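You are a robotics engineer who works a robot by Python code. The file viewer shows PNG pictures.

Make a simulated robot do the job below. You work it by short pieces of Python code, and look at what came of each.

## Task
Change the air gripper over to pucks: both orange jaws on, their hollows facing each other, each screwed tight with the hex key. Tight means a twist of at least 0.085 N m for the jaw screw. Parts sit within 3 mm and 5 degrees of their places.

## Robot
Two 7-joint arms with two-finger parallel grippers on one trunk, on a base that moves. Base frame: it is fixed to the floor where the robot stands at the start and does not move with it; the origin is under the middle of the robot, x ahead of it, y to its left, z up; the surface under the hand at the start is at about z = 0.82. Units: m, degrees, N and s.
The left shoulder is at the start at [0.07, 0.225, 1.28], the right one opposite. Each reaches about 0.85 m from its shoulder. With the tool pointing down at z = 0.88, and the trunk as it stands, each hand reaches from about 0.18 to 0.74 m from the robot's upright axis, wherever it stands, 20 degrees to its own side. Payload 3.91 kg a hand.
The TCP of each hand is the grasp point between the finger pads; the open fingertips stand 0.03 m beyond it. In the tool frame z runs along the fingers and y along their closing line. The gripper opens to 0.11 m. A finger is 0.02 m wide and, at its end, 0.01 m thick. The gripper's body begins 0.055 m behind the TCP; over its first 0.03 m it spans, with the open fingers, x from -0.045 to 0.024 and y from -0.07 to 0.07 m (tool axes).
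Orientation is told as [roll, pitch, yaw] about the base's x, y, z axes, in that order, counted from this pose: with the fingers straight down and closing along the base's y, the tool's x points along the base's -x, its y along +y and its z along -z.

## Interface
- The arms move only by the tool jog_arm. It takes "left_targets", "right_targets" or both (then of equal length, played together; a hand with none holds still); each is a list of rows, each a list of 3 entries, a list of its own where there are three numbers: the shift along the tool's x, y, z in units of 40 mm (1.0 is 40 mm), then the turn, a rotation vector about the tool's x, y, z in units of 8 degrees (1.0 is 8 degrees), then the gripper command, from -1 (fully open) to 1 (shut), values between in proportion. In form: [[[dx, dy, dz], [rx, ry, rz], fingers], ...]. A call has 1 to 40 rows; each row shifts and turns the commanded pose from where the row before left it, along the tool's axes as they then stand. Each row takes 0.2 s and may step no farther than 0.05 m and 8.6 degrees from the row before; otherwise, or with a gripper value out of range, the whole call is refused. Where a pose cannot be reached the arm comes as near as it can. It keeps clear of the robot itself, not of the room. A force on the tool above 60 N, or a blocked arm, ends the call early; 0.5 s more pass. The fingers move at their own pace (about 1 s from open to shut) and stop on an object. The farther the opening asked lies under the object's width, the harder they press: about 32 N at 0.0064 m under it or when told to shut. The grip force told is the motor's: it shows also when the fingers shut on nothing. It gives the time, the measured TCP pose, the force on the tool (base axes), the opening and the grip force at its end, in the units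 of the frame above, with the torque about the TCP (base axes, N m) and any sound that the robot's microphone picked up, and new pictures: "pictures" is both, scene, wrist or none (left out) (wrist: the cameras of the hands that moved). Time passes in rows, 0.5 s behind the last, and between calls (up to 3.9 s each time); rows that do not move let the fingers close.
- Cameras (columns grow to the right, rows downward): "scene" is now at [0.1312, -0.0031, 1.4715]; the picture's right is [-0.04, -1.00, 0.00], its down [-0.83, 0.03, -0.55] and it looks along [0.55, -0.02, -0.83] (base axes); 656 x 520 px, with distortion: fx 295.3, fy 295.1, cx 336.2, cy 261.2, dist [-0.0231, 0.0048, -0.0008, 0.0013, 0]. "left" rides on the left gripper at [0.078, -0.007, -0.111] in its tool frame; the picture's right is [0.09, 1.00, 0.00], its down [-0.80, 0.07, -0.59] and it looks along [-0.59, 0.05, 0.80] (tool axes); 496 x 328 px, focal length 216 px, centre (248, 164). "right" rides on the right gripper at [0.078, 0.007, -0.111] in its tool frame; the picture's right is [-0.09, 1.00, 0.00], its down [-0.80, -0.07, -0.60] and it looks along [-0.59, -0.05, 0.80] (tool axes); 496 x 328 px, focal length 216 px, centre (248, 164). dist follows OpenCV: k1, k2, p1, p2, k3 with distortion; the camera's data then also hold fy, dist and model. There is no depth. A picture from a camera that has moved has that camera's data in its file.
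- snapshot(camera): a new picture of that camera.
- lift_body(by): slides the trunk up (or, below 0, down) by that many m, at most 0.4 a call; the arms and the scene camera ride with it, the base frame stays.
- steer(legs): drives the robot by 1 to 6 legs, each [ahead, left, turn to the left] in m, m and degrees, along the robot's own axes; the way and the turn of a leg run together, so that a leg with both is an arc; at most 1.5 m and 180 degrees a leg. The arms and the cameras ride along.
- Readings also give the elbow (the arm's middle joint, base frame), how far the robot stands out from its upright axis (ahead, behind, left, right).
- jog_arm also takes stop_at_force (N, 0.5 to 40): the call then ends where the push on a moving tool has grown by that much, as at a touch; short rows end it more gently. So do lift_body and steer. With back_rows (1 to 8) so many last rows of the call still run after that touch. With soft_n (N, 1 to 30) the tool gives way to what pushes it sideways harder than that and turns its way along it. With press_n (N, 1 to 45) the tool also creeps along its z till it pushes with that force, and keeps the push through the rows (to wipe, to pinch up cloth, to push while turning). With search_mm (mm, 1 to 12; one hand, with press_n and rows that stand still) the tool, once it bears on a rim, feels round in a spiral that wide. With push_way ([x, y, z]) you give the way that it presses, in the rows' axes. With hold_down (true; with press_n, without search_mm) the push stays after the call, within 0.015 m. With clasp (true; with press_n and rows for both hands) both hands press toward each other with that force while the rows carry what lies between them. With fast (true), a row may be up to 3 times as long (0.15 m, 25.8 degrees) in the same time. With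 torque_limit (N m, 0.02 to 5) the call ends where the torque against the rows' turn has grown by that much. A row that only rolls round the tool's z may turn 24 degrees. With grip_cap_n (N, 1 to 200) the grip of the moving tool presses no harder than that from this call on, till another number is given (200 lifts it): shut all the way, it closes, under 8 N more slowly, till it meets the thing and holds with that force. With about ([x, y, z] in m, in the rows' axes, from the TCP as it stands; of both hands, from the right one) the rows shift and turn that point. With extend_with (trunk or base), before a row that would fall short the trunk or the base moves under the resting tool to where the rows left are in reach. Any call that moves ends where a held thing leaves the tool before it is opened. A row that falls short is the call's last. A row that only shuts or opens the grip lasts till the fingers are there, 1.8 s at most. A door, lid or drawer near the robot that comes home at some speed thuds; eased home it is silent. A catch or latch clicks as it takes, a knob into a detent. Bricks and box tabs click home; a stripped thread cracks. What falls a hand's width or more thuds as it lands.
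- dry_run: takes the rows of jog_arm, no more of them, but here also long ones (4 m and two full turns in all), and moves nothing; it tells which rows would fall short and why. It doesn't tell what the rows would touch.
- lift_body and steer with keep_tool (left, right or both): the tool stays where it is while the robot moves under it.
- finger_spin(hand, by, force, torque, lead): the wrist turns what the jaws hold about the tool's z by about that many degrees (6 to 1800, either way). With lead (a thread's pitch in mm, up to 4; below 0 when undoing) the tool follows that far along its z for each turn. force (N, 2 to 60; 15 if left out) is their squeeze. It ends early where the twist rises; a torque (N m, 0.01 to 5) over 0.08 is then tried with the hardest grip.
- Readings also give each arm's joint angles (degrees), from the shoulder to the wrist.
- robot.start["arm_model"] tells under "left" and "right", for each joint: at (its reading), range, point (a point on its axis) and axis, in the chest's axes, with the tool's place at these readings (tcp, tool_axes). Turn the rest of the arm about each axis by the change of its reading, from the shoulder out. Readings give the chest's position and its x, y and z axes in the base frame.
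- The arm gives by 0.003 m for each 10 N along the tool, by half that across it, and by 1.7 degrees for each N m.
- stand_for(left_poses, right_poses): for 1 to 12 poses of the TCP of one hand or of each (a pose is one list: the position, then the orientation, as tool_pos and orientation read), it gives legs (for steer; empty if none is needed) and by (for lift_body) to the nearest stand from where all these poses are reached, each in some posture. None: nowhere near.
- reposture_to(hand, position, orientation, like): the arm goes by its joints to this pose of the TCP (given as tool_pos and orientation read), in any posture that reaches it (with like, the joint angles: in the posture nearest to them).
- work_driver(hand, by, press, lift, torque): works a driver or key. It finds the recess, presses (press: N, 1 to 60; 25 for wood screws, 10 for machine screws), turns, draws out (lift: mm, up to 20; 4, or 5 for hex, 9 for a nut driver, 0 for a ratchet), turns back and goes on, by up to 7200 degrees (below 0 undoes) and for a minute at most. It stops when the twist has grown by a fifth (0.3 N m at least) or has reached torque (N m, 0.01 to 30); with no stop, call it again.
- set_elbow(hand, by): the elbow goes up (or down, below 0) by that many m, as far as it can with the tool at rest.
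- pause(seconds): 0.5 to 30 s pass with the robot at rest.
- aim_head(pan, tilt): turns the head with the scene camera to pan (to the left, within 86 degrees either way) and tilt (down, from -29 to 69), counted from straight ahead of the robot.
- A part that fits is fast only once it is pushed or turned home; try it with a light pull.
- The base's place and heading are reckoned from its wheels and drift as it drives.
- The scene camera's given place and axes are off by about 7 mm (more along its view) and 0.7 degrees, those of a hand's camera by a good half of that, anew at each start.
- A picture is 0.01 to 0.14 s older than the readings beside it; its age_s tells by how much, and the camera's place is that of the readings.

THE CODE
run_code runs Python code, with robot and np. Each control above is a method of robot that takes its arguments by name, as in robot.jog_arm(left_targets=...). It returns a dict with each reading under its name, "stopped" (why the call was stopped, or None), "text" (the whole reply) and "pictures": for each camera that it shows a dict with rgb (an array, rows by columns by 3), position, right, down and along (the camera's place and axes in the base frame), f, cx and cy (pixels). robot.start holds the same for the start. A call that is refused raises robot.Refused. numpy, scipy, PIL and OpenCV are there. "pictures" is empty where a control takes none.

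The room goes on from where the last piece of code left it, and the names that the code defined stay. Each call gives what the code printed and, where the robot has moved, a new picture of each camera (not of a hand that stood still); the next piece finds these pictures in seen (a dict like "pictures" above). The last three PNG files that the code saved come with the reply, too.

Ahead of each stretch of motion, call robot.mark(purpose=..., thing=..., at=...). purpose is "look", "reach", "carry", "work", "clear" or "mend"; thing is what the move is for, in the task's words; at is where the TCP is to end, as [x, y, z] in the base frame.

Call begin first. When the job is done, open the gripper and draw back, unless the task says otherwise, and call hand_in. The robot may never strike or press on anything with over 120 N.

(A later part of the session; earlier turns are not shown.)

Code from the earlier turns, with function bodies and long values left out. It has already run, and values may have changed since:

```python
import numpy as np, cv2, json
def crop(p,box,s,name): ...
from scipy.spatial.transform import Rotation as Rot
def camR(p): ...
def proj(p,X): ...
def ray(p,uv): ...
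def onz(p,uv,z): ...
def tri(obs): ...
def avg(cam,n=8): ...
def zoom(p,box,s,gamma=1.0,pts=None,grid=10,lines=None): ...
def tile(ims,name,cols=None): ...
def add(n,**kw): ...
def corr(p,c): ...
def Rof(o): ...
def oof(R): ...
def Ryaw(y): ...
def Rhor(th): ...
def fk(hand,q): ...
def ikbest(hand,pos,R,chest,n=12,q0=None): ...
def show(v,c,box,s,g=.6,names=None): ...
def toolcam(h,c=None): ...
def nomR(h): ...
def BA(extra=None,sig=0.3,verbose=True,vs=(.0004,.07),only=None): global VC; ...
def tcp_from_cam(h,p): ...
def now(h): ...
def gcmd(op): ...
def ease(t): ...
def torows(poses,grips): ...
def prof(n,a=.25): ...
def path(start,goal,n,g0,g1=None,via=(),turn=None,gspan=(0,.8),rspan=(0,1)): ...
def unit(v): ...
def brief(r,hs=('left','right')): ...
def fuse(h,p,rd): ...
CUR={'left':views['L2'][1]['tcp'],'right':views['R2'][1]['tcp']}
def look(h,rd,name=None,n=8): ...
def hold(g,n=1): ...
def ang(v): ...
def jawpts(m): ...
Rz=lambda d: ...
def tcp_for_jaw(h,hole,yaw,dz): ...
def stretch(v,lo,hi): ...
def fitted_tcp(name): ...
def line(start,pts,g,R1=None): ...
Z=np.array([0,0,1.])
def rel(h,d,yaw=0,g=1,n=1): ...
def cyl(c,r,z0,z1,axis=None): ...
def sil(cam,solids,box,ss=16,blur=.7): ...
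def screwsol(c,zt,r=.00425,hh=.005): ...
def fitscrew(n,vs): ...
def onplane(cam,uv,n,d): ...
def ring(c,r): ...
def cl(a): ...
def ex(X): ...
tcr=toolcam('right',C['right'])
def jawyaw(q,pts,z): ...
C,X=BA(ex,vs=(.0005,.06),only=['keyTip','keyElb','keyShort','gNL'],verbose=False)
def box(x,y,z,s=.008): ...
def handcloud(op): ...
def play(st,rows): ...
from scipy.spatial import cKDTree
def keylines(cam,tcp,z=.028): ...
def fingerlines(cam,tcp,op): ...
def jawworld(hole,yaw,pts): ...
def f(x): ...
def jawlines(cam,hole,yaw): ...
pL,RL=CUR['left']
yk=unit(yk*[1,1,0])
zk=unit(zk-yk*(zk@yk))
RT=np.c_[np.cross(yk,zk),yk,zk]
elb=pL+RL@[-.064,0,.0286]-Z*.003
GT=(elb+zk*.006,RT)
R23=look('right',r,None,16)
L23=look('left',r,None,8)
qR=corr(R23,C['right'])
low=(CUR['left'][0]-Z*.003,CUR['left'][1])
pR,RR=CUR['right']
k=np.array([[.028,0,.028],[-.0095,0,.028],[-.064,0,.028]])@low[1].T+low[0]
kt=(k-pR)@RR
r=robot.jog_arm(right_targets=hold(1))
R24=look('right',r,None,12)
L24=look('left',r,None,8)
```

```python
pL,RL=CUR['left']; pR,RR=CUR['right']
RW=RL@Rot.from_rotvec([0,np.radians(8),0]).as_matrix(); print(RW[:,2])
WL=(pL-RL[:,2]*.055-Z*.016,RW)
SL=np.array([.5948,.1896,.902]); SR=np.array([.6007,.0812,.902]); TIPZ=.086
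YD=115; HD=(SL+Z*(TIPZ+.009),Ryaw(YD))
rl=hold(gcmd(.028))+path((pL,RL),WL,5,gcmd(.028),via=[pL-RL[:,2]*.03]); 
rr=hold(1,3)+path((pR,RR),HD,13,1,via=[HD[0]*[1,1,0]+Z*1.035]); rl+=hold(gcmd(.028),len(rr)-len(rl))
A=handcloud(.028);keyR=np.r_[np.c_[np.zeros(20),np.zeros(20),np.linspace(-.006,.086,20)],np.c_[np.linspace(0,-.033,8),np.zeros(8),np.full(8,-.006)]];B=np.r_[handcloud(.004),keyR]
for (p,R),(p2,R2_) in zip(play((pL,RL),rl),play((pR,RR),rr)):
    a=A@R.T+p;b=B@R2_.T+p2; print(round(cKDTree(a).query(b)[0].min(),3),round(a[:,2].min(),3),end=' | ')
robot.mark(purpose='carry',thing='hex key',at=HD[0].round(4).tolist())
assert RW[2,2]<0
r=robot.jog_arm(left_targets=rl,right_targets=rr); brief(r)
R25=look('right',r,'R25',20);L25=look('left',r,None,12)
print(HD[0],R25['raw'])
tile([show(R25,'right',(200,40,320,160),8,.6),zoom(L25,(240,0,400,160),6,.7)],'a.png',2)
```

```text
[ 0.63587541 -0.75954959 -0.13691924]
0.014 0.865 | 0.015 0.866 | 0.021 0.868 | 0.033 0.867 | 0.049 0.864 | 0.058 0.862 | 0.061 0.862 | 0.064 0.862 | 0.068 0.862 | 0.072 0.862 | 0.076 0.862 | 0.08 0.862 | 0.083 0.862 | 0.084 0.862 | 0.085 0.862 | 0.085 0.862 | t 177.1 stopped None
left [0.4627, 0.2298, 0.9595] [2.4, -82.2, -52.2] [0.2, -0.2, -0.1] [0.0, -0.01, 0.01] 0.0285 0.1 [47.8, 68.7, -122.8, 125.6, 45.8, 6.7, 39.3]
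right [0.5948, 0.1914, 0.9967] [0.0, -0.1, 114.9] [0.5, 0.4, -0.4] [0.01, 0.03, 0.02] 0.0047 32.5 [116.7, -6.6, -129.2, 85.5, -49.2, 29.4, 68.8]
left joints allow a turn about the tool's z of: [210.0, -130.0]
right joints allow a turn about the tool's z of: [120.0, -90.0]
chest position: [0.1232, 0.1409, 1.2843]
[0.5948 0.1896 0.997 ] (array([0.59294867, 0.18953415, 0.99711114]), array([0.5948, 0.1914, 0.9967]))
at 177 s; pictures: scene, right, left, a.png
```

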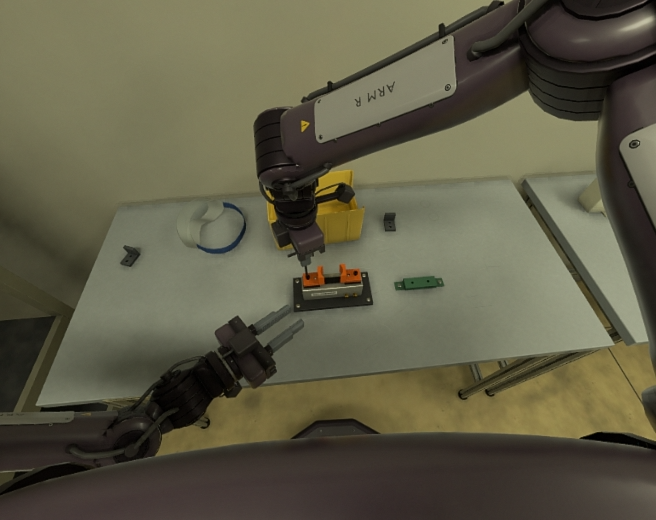

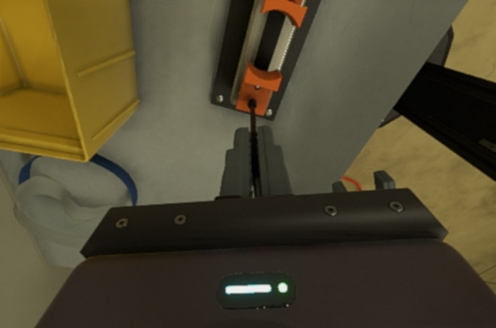

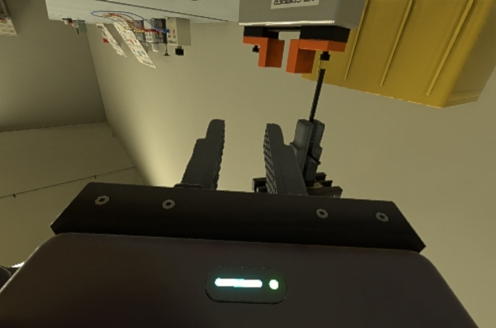

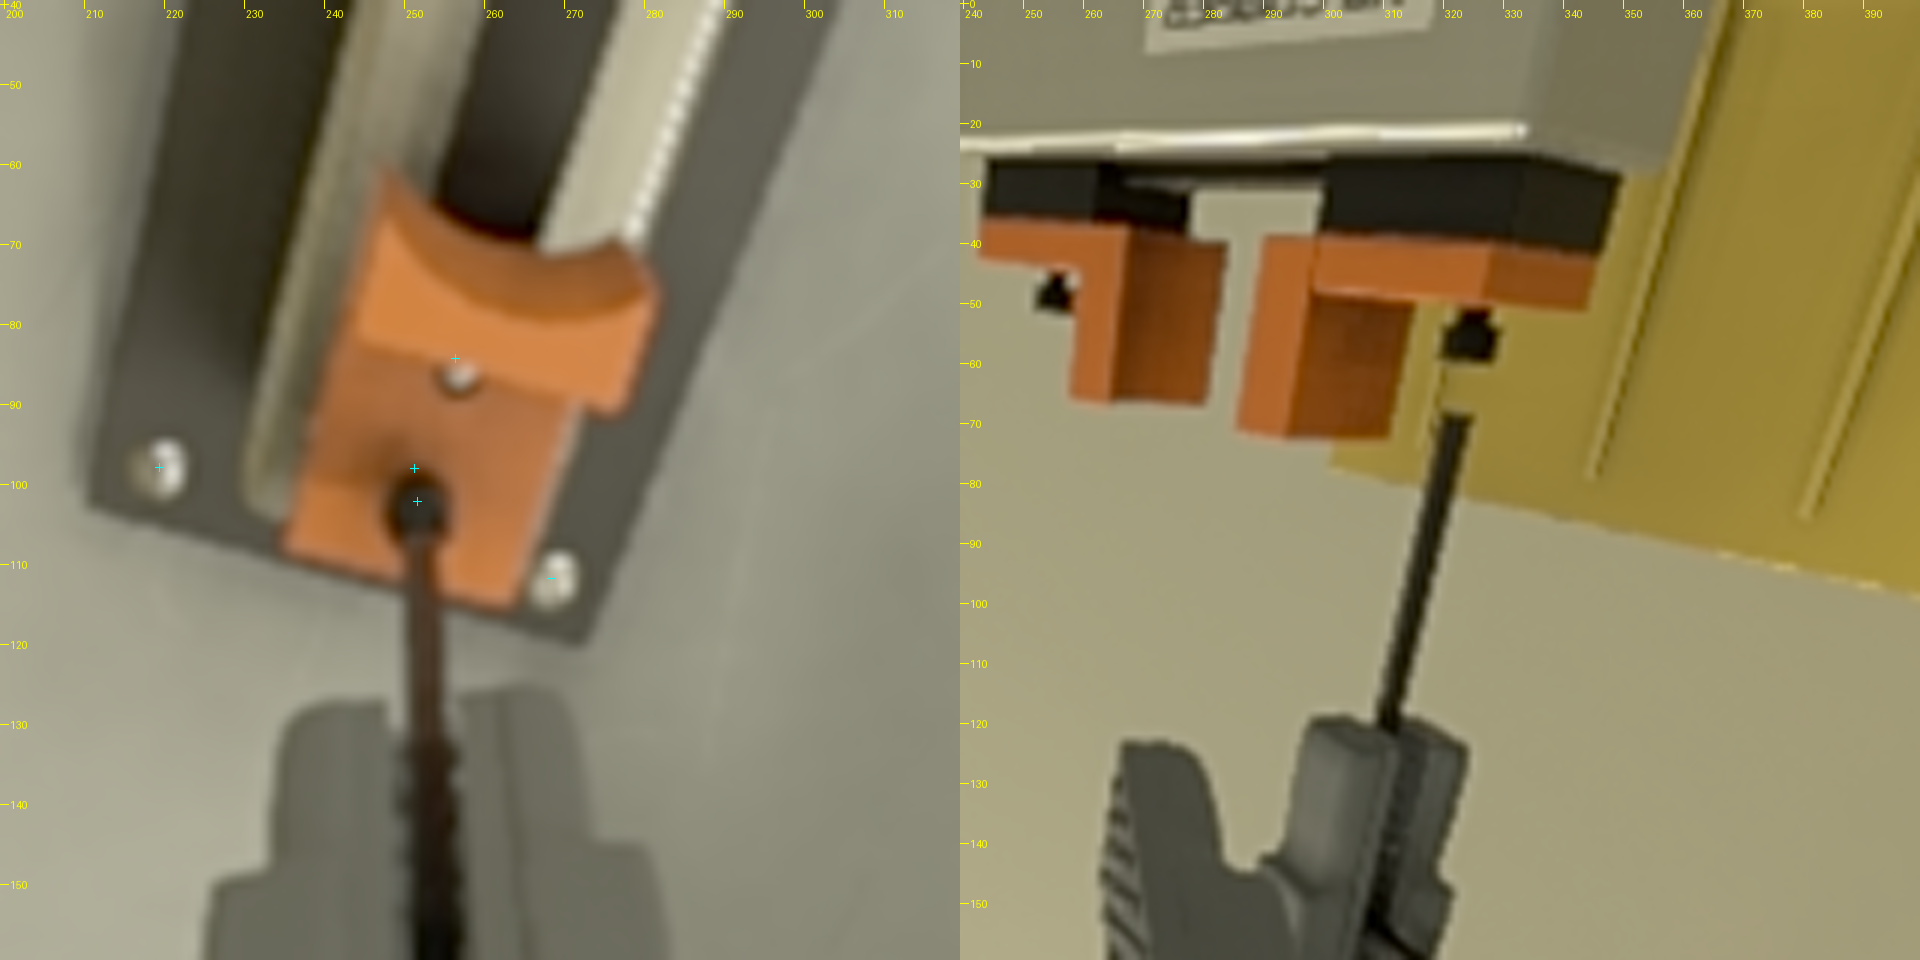

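```python
robot.mark(purpose='work',thing='left jaw screw',at=[.5945,.190,.982])
r=robot.work_driver(hand='right',by=3600,press=10,lift=5,torque=0.14); brief(r)
R26=look('right',r,None,12);L26=look('left',r,None,12)
print(R26['raw'])
tile([zoom(R26,(190,50,320,170),7,.6),zoom(L26,(240,15,370,135),7,.7)],'a.png',2)
```

```text
t 240.8 stopped None
left [0.4631, 0.2298, 0.9594] [2.4, -82.2, -52.2] [0.3, 0.3, 0.5] [-0.01, 0.01, 0.03] 0.0285 0.0 [47.8, 68.5, -123.0, 125.4, 45.9, 6.7, 39.4]
right [0.5945, 0.188, 0.9935] [0.2, -0.7, 32.8] [0.3, -0.2, 0.0] [-0.01, 0.0, 0.02] 0.0047 31.6 [89.7, 3.4, -94.3, 77.3, -84.9, 0.1, 131.1]
chest position: [0.122, 0.1405, 1.2847]
turned: 544.0
(array([0.59364194, 0.186661  , 0.99656847]), array([0.5945, 0.188 , 0.9935]))
at 241 s; pictures: scene, right, a.png
```

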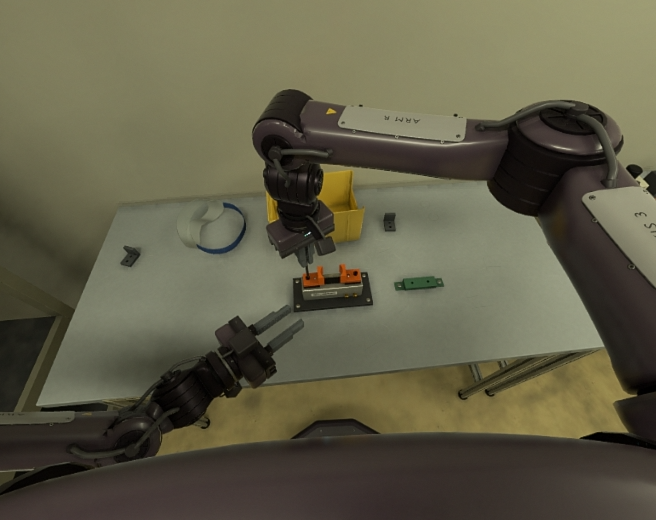

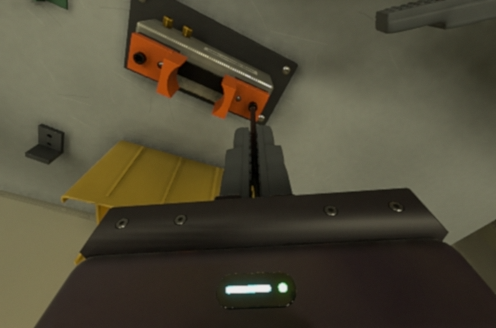

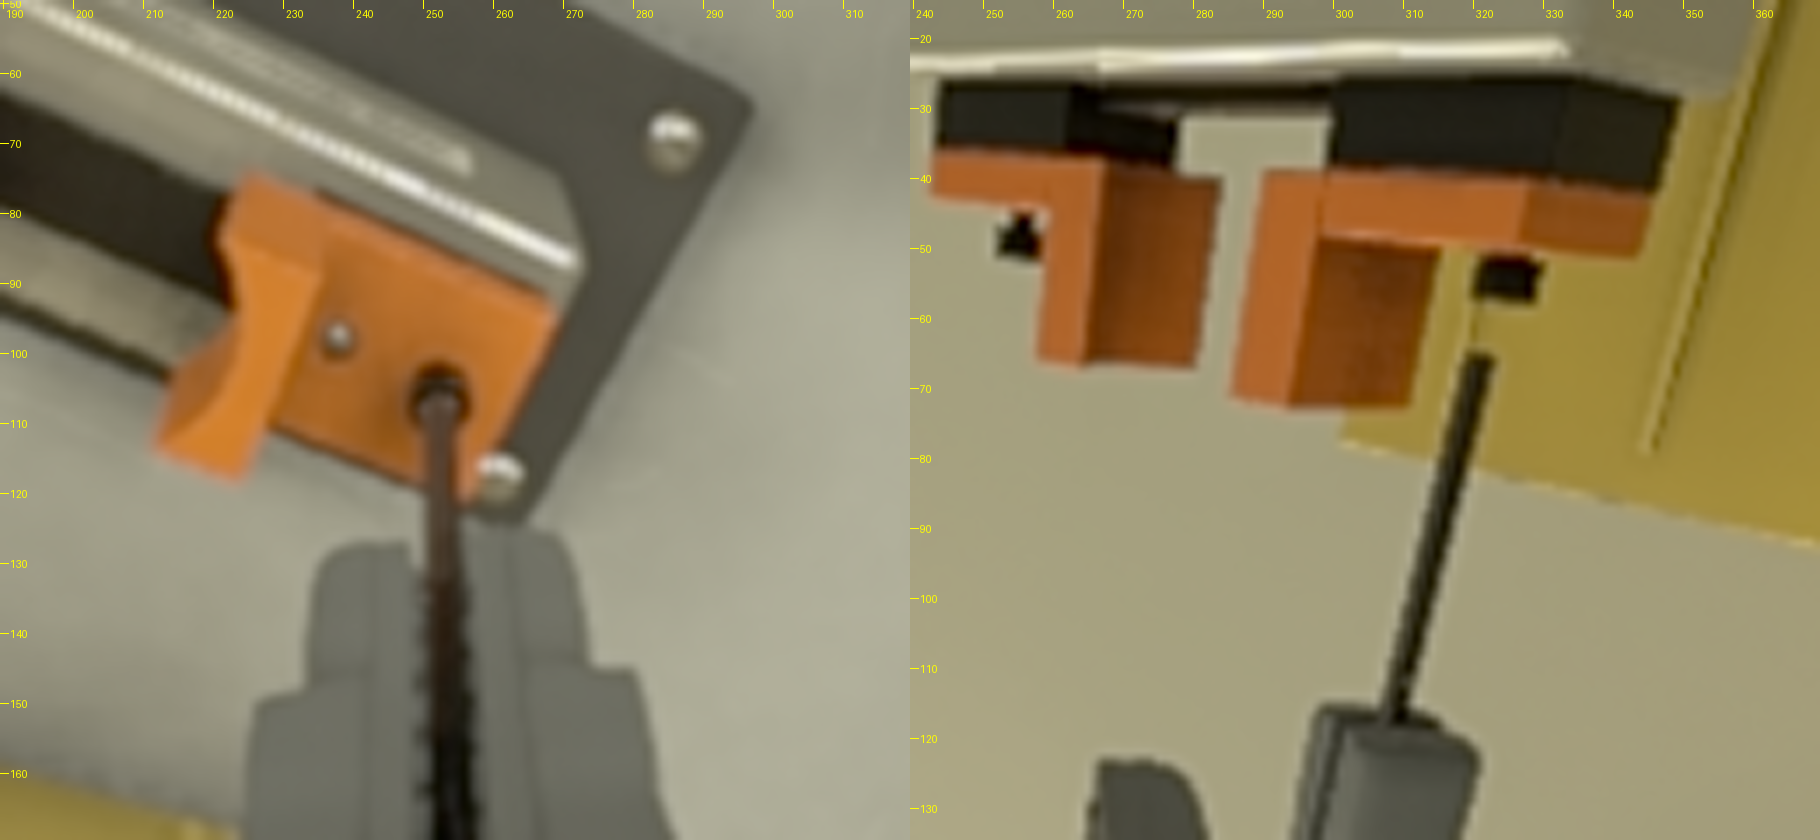

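```python
def recentre(dtip,yaw=None,n=2):
    p,R=CUR['right']; tip=p+R@[0,0,TIPZ]+np.array(dtip); Rn=Ryaw(oof(R)[2] if yaw is None else yaw)
    return path((p,R),(tip-Rn@[0,0,TIPZ],Rn),n,1)
p,R=CUR['right']; print(p,oof(R),p+R@[0,0,TIPZ])
robot.mark(purpose='work',thing='left jaw screw',at=[.5945,.190,.981])
r=robot.jog_arm(right_targets=recentre(R@[-.0016,0,0]-Z*.001)); brief(r,['right'])
R27=look('right',r,None,12);L27=look('left',r,None,12)
tile([zoom(R27,(228,85,278,135),16,.6),zoom(L27,(300,40,350,90),16,.7)],'a.png',2)
```

```text
[0.59407097 0.1873305  0.99503423] [ 0.23159478 -0.71290651 32.84452193] [0.59478141 0.18820289 0.90904159]
t 241.6 stopped None
right [0.596, 0.1912, 0.9923] [0.1, 0.0, 32.9] [-0.6, 0.6, 0.0] [-0.01, 0.02, -0.04] 0.0047 32.1 [93.7, 1.8, -99.6, 76.6, -81.6, 5.6, 132.1]
right joints allow a turn about the tool's z of: [40.0, -290.0]
chest position: [0.1228, 0.1416, 1.2828]
at 242 s; pictures: scene, a.png
```

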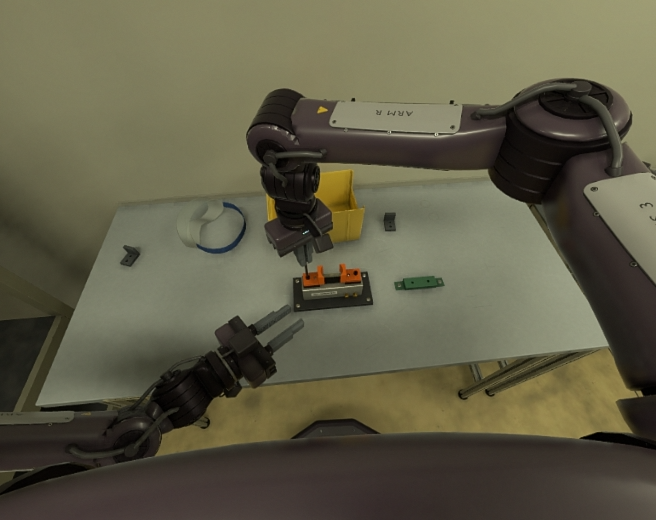

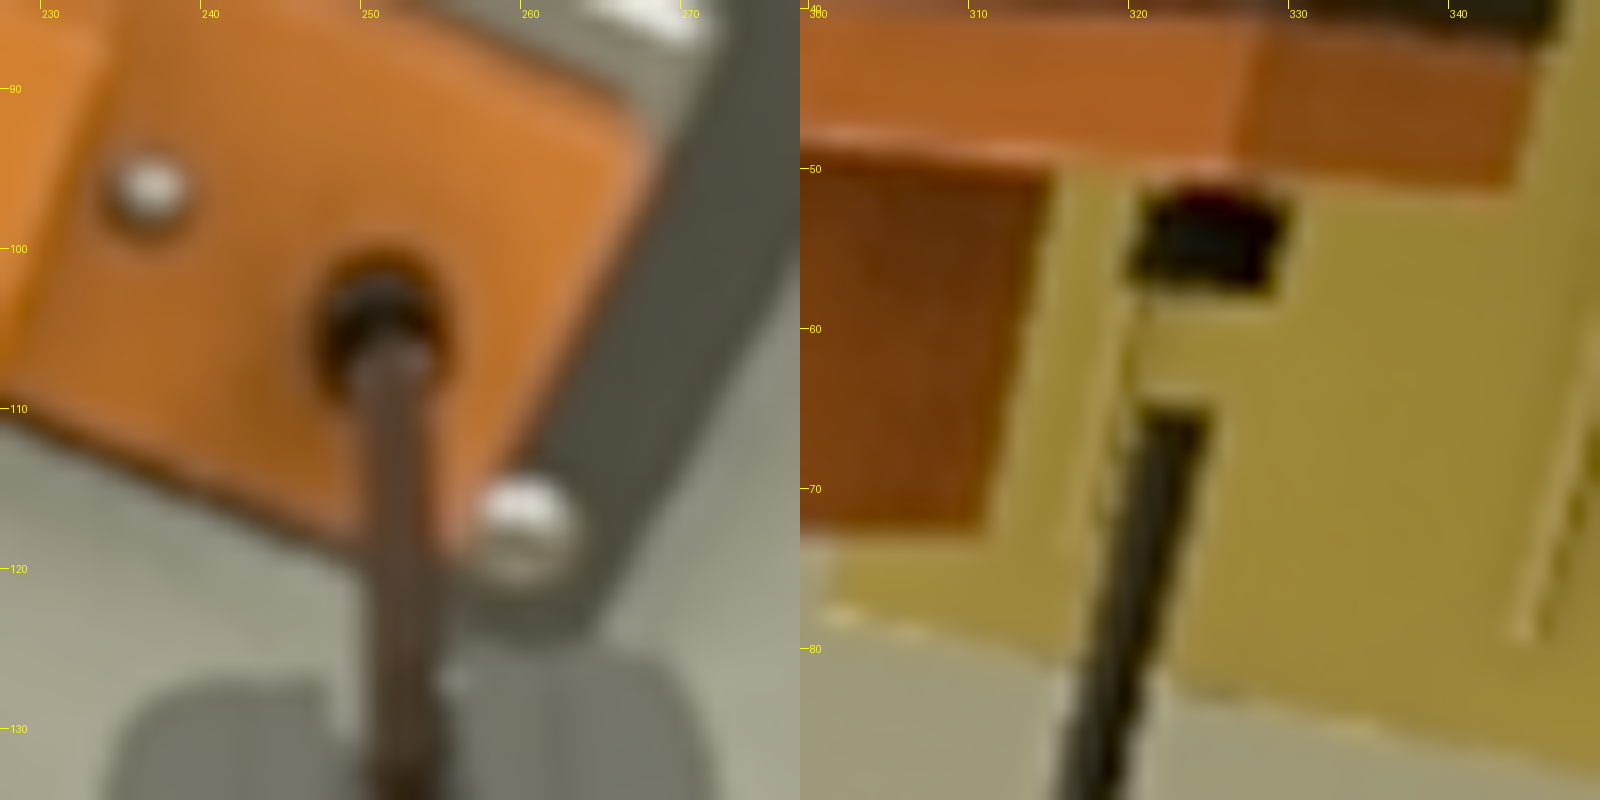

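```python
r=robot.work_driver(hand='right',by=3600,press=10,lift=5,torque=0.14); brief(r)
R28=look('right',r,None,12);L28=look('left',r,None,12)
print(R28['raw'])
tile([zoom(R28,(218,75,288,135),12,.6),zoom(L28,(290,30,360,90),12,.7)],'a.png',2)
```

```text
t 296.7 stopped None
left [0.463, 0.23, 0.9594] [2.4, -82.0, -52.2] [1.1, 0.0, 0.0] [0.02, -0.02, 0.0] 0.0285 0.1 [48.0, 68.2, -123.4, 125.0, 46.3, 6.8, 39.5]
right [0.5984, 0.1865, 0.9931] [-0.1, 0.1, 25.3] [-0.2, 0.4, 0.0] [0.01, 0.03, -0.01] 0.0047 32.2 [89.8, 2.5, -95.1, 75.2, -84.9, 0.9, 137.5]
chest position: [0.1224, 0.141, 1.288]
turned: 544.0
(array([0.59769288, 0.18681297, 0.99317432]), array([0.5984, 0.1865, 0.9931]))
at 297 s; pictures: scene, right, a.png
```

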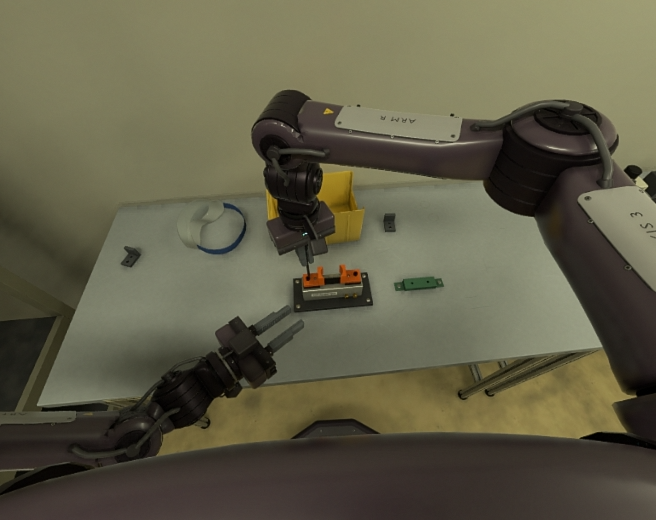

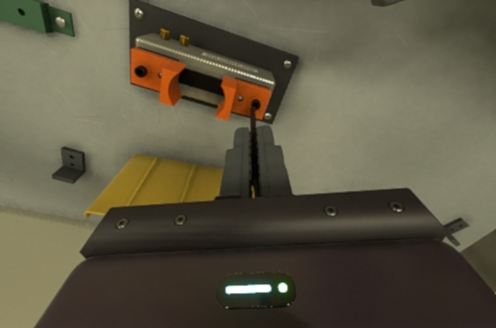

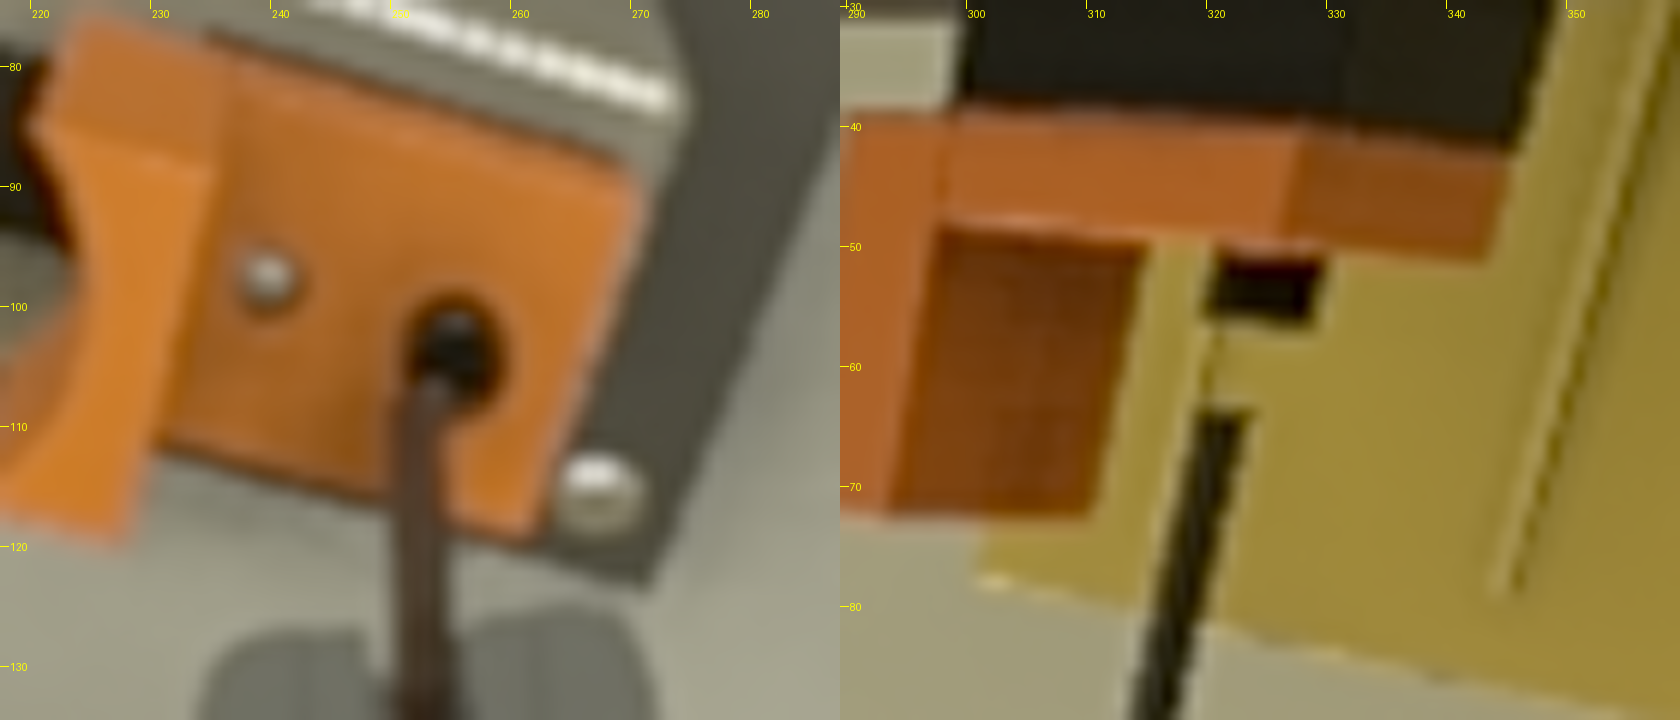

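```python
ref=onplane(tcr,(251.4,105.7),[0,0,1],TIPZ+.0058); print('ref',ref*1e3)
TIPT=np.array([ref[0],onplane(tcr,(252.05,108),[0,0,1],TIPZ)[1],TIPZ]); print('tip',TIPT*1e3)
hd=onplane(tcr,(255.5,104.4),[0,0,1],TIPZ+.0062); p,R=CUR['right']; d=R@((hd-TIPT)*[1,1,0]); print(d*1e3,p+R@hd)
r=robot.jog_arm(right_targets=recentre(d-Z*.001)); brief(r,['right'])
R29=look('right',r,None,12);L29=look('left',r,None,12)
tile([zoom(R29,(228,85,278,135),16,.6),zoom(L29,(300,40,350,90),16,.7)],'a.png',2)
```

```text
ref [ 1.19240366 -0.7408825  91.8       ]
tip [ 1.19240366 -0.19885635 86.        ]
[-2.19985488  2.8415197  -0.00379026] [0.59482024 0.18866043 0.90093496]
t 297.3 stopped None
right [0.5952, 0.1897, 0.9934] [-0.1, 0.0, 25.3] [-0.1, 0.9, -0.5] [-0.01, -0.02, -0.01] 0.0047 31.9 [92.6, 1.9, -99.0, 76.3, -81.8, 4.5, 139.3]
right joints allow a turn about the tool's z of: [30.0, -290.0]
chest position: [0.122, 0.1409, 1.2867]
at 297 s; pictures: scene, a.png
```

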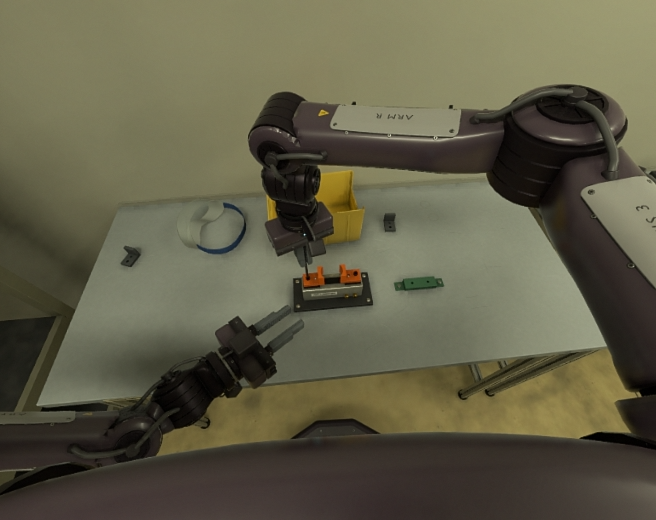

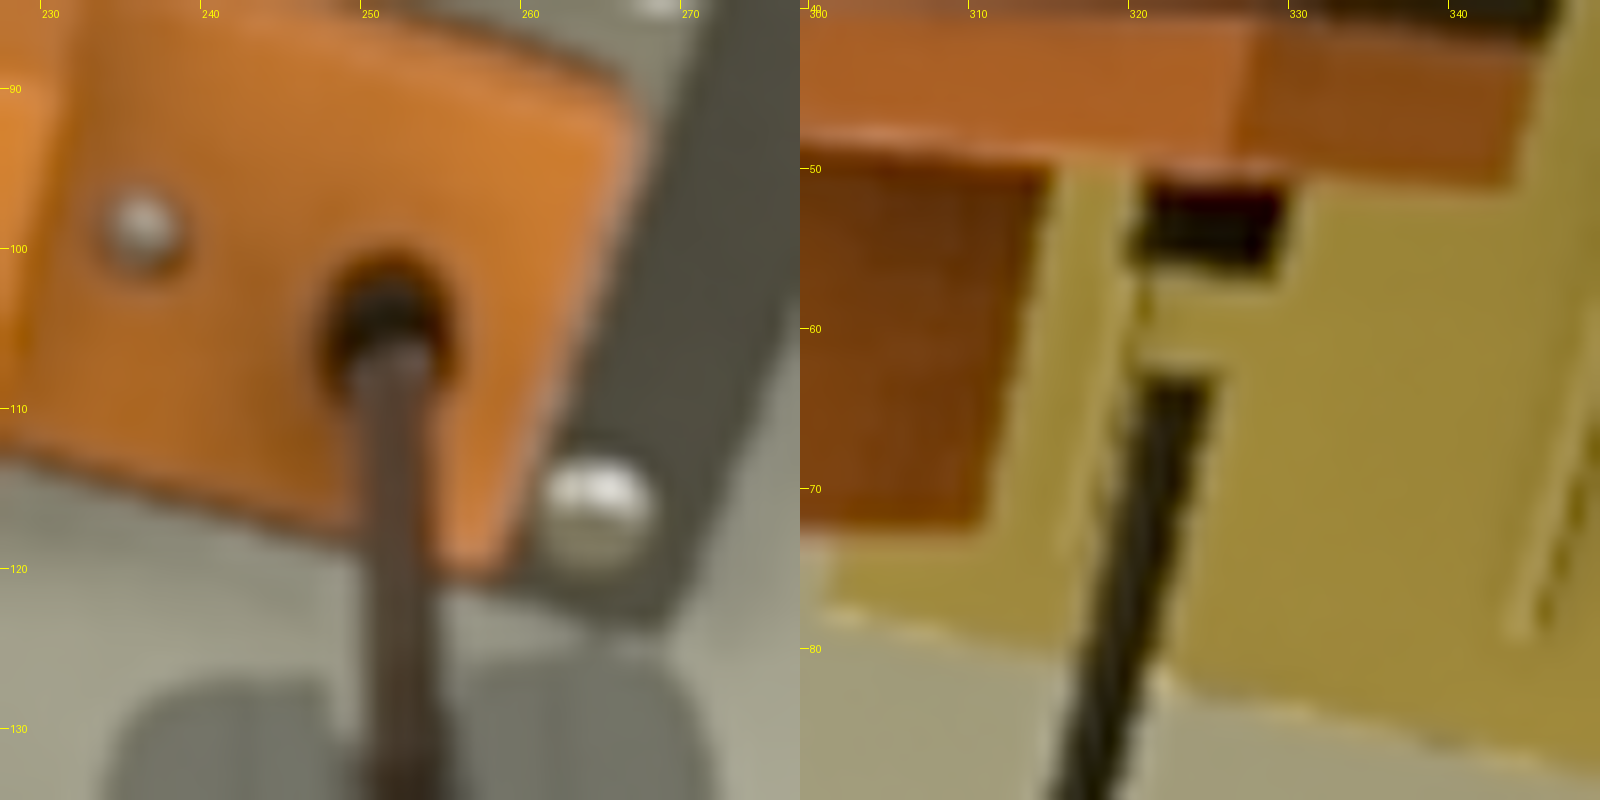

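```python
r=robot.work_driver(hand='right',by=1440,press=10,lift=5,torque=0.14); brief(r)
R30=look('right',r,None,12);L30=look('left',r,None,12)
print(R30['raw'])
tile([zoom(R30,(208,70,298,140),10,.6),zoom(L30,(280,25,370,95),10,.7)],'a.png',2)
```

```text
t 345.0 stopped the bit has found no recess
left [0.4626, 0.2295, 0.9595] [2.7, -82.0, -52.4] [0.7, 0.9, -0.7] [-0.01, -0.03, 0.0] 0.0285 0.0 [47.6, 67.3, -123.5, 123.8, 46.9, 7.0, 39.9]
right [0.5955, 0.1896, 0.9857] [-0.3, 0.6, -123.7] [-1.2, -0.8, 6.6] [-0.03, -0.01, -0.01] 0.0047 32.2 [112.7, -5.8, -128.2, 84.1, -50.7, 26.0, -54.8]
chest position: [0.1206, 0.1413, 1.2918]
turned: 0.0
stopped: the bit has found no recess
(array([0.59504898, 0.18870789, 0.98751132]), array([0.5955, 0.1896, 0.9857]))
at 345 s; pictures: scene, right, a.png
```

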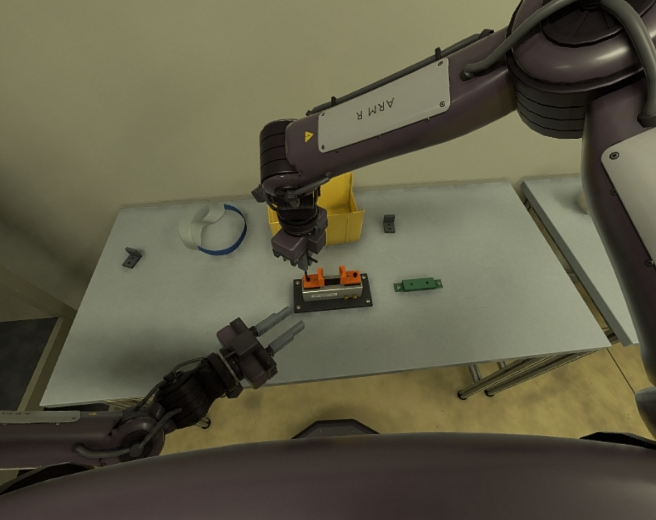

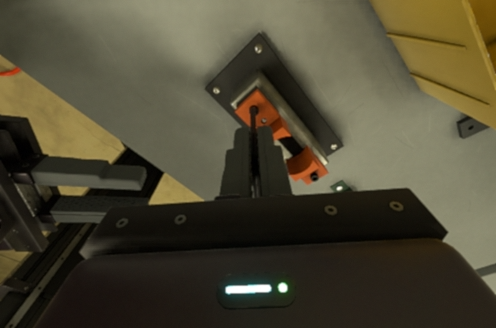

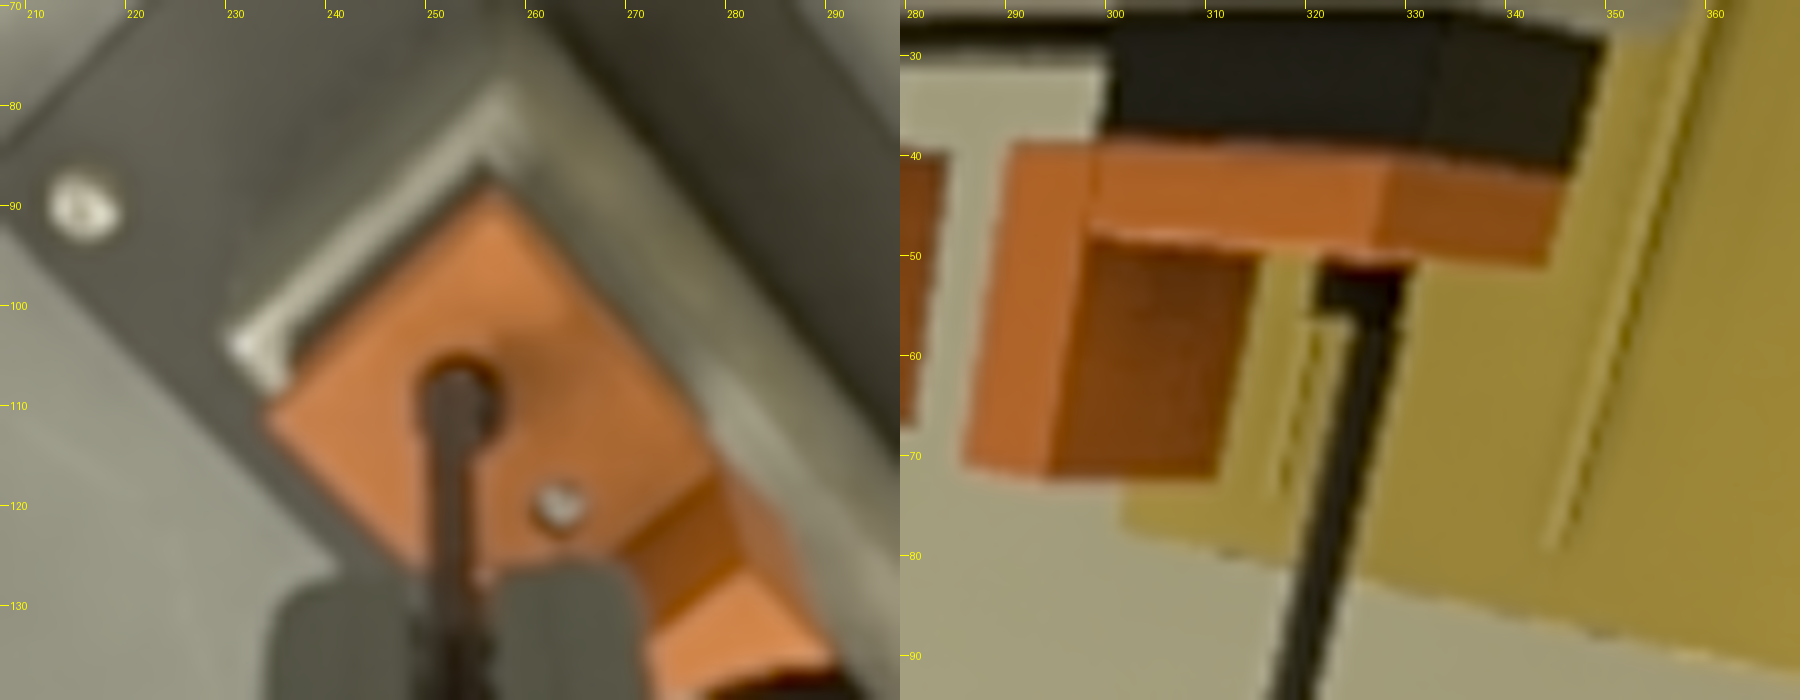

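```python
R30=look('right',r,None,24);L30=look('left',r,None,24)
p,R=CUR['right']; print(p,oof(R),'tip',p+R@TIPT,'axis',p+R@[0,0,TIPZ])
def pl(v,box,s,g=.6,ln=None): return zoom(v,box,s,g,lines=ln,grid=5)
tile([pl(R29,(240,95,266,121),24),pl(R30,(240,95,266,121),24),pl(L29,(312,45,338,71),24,.7),pl(L30,(312,45,338,71),24,.7)],'a.png',2)
```

```text
[0.59527449 0.18915395 0.98660566] [  -0.2696338     0.64277286 -123.62886036] tip [0.59596655 0.19128428 0.90062634] axis [0.5954718  0.19018138 0.90061202]
at 345 s; pictures: a.png
```

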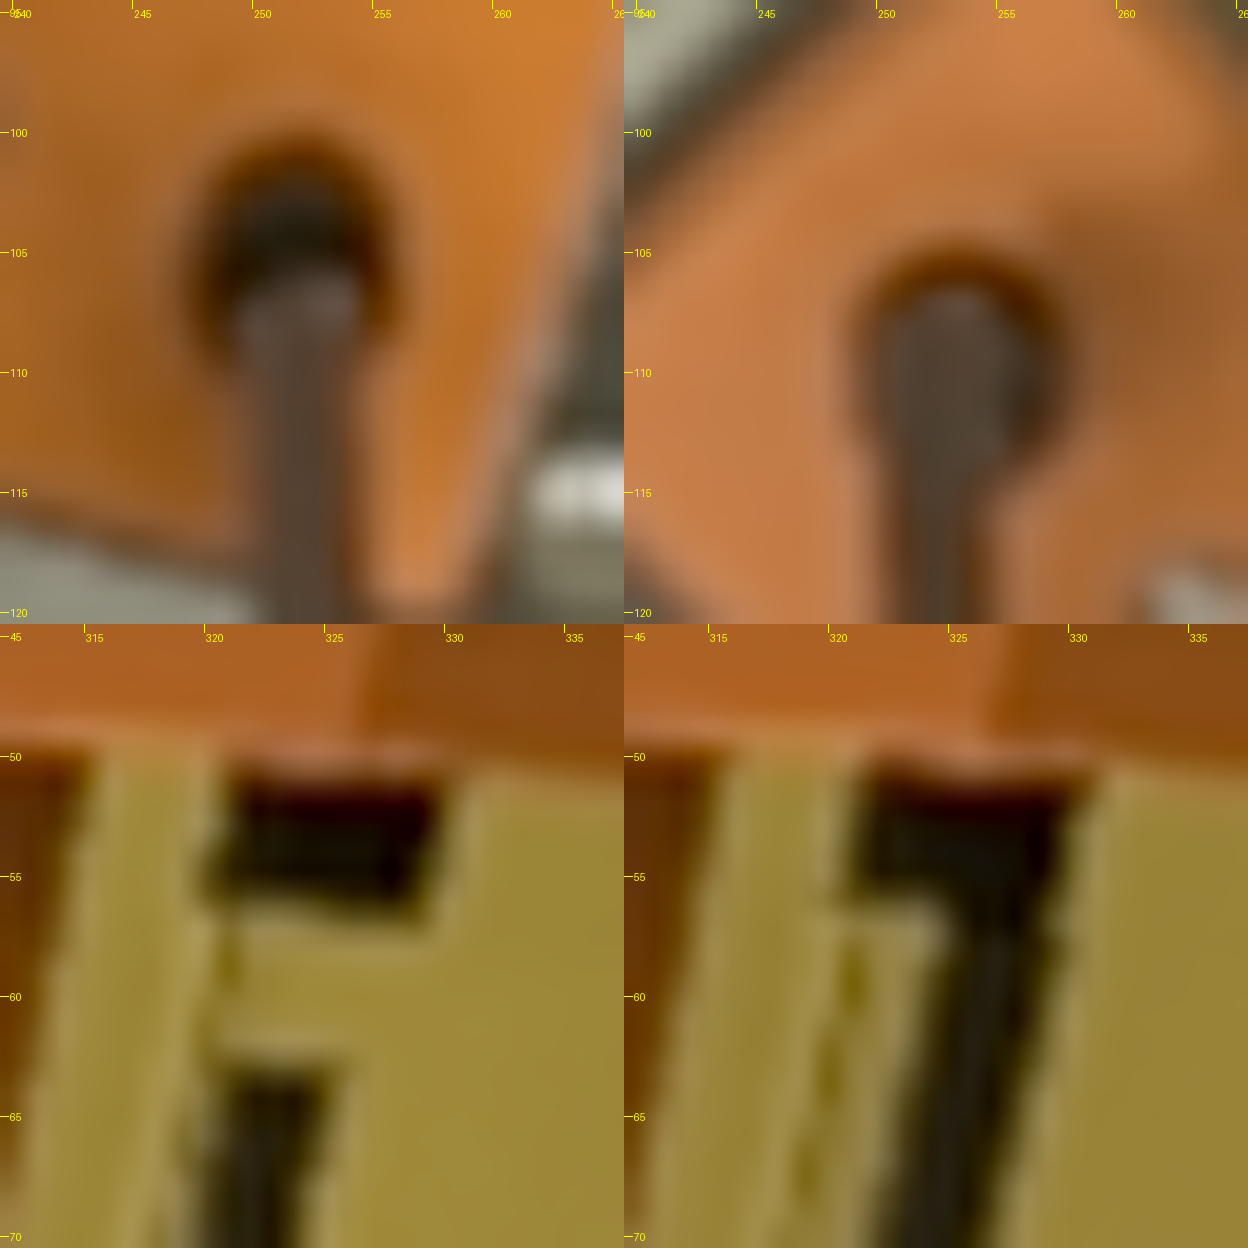

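```python
robot.mark(purpose='mend',thing='left jaw screw',at=[.595,.188,.991])
p,R=CUR['right']; tip=p+R@[0,0,TIPZ]; Rn=Ryaw(oof(R)[2]); goal=tip+[0,-.0024,.0055]-Rn@[0,0,TIPZ]
rows=torows([(p,R),(p+Z*.004,R),(goal,Rn)],[1,1])
r=robot.jog_arm(right_targets=rows); brief(r,['right'])
R31=look('right',r,None,16);L31=look('left',r,None,16); print(goal,R31['raw'])
tile([pl(R31,(238,93,268,123),24),pl(L31,(310,45,340,75),24,.7)],'a.png',2)
```

```text
t 345.8 stopped None
right [0.5972, 0.1886, 0.9903] [-0.1, 0.1, -123.4] [-0.1, 0.0, 1.1] [-0.01, 0.01, -0.01] 0.0047 32.3 [113.2, -5.8, -128.1, 84.3, -51.2, 26.6, -54.9]
right joints allow a turn about the tool's z of: [240.0, -100.0]
chest position: [0.1218, 0.1411, 1.2923]
[0.5954718  0.18778138 0.99211202] (array([0.59630162, 0.18741959, 0.99090079]), array([0.5972, 0.1886, 0.9903]))
at 346 s; pictures: scene, right, a.png
```

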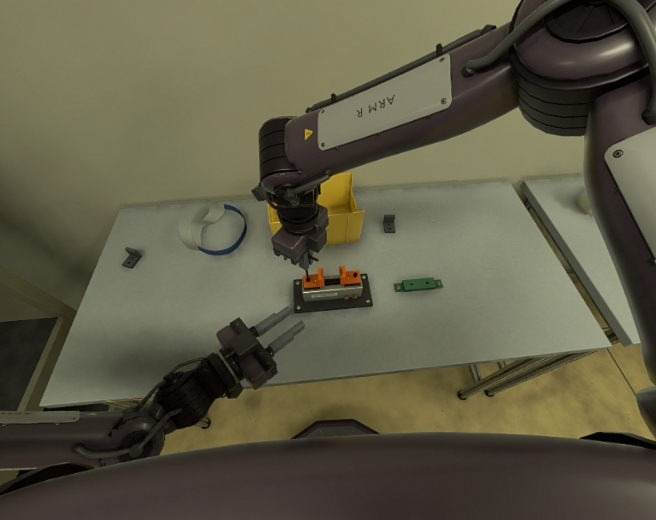

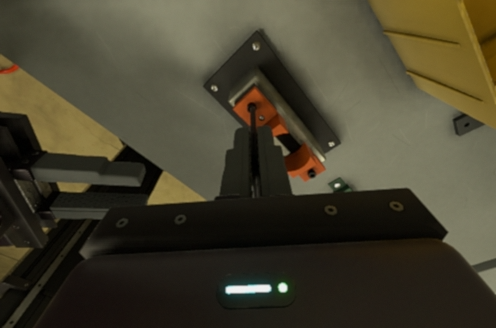

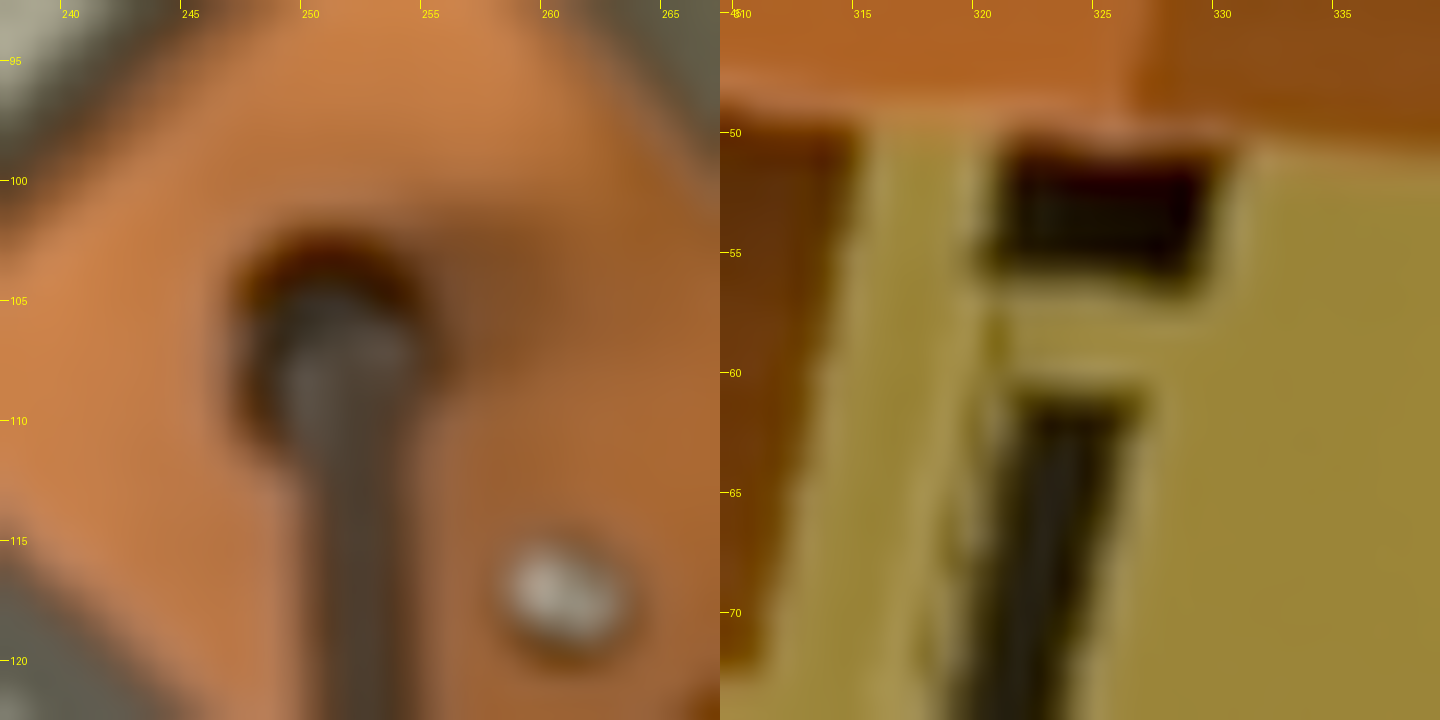

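```python
robot.mark(purpose='work',thing='left jaw screw',at=[.595,.189,.984])
r=robot.work_driver(hand='right',by=1440,press=10,lift=5,torque=0.14); brief(r)
R32=look('right',r,None,12);L32=look('left',r,None,12)
print(R32['raw'])
tile([zoom(R32,(208,70,298,140),10,.6),zoom(L32,(280,25,370,95),10,.7)],'a.png',2)
```

```text
t 359.3 stopped the twist has grown
left [0.4631, 0.2296, 0.9594] [2.5, -82.1, -52.3] [0.6, -0.3, -0.2] [-0.02, 0.0, -0.02] 0.0285 0.2 [47.6, 67.3, -123.5, 123.9, 46.9, 7.0, 39.8]
right [0.5931, 0.1895, 0.9832] [-0.9, 0.3, 155.1] [0.0, 0.4, -1.1] [0.01, 0.0, 0.02] 0.0047 32.0 [100.7, 0.4, -112.7, 81.1, -68.4, 13.3, 16.2]
chest position: [0.1221, 0.1411, 1.2922]
turned: 43.0
stopped: the twist has grown
(array([0.59342372, 0.18590687, 0.98286984]), array([0.5931, 0.1895, 0.9832]))
at 359 s; pictures: scene, right, a.png
```

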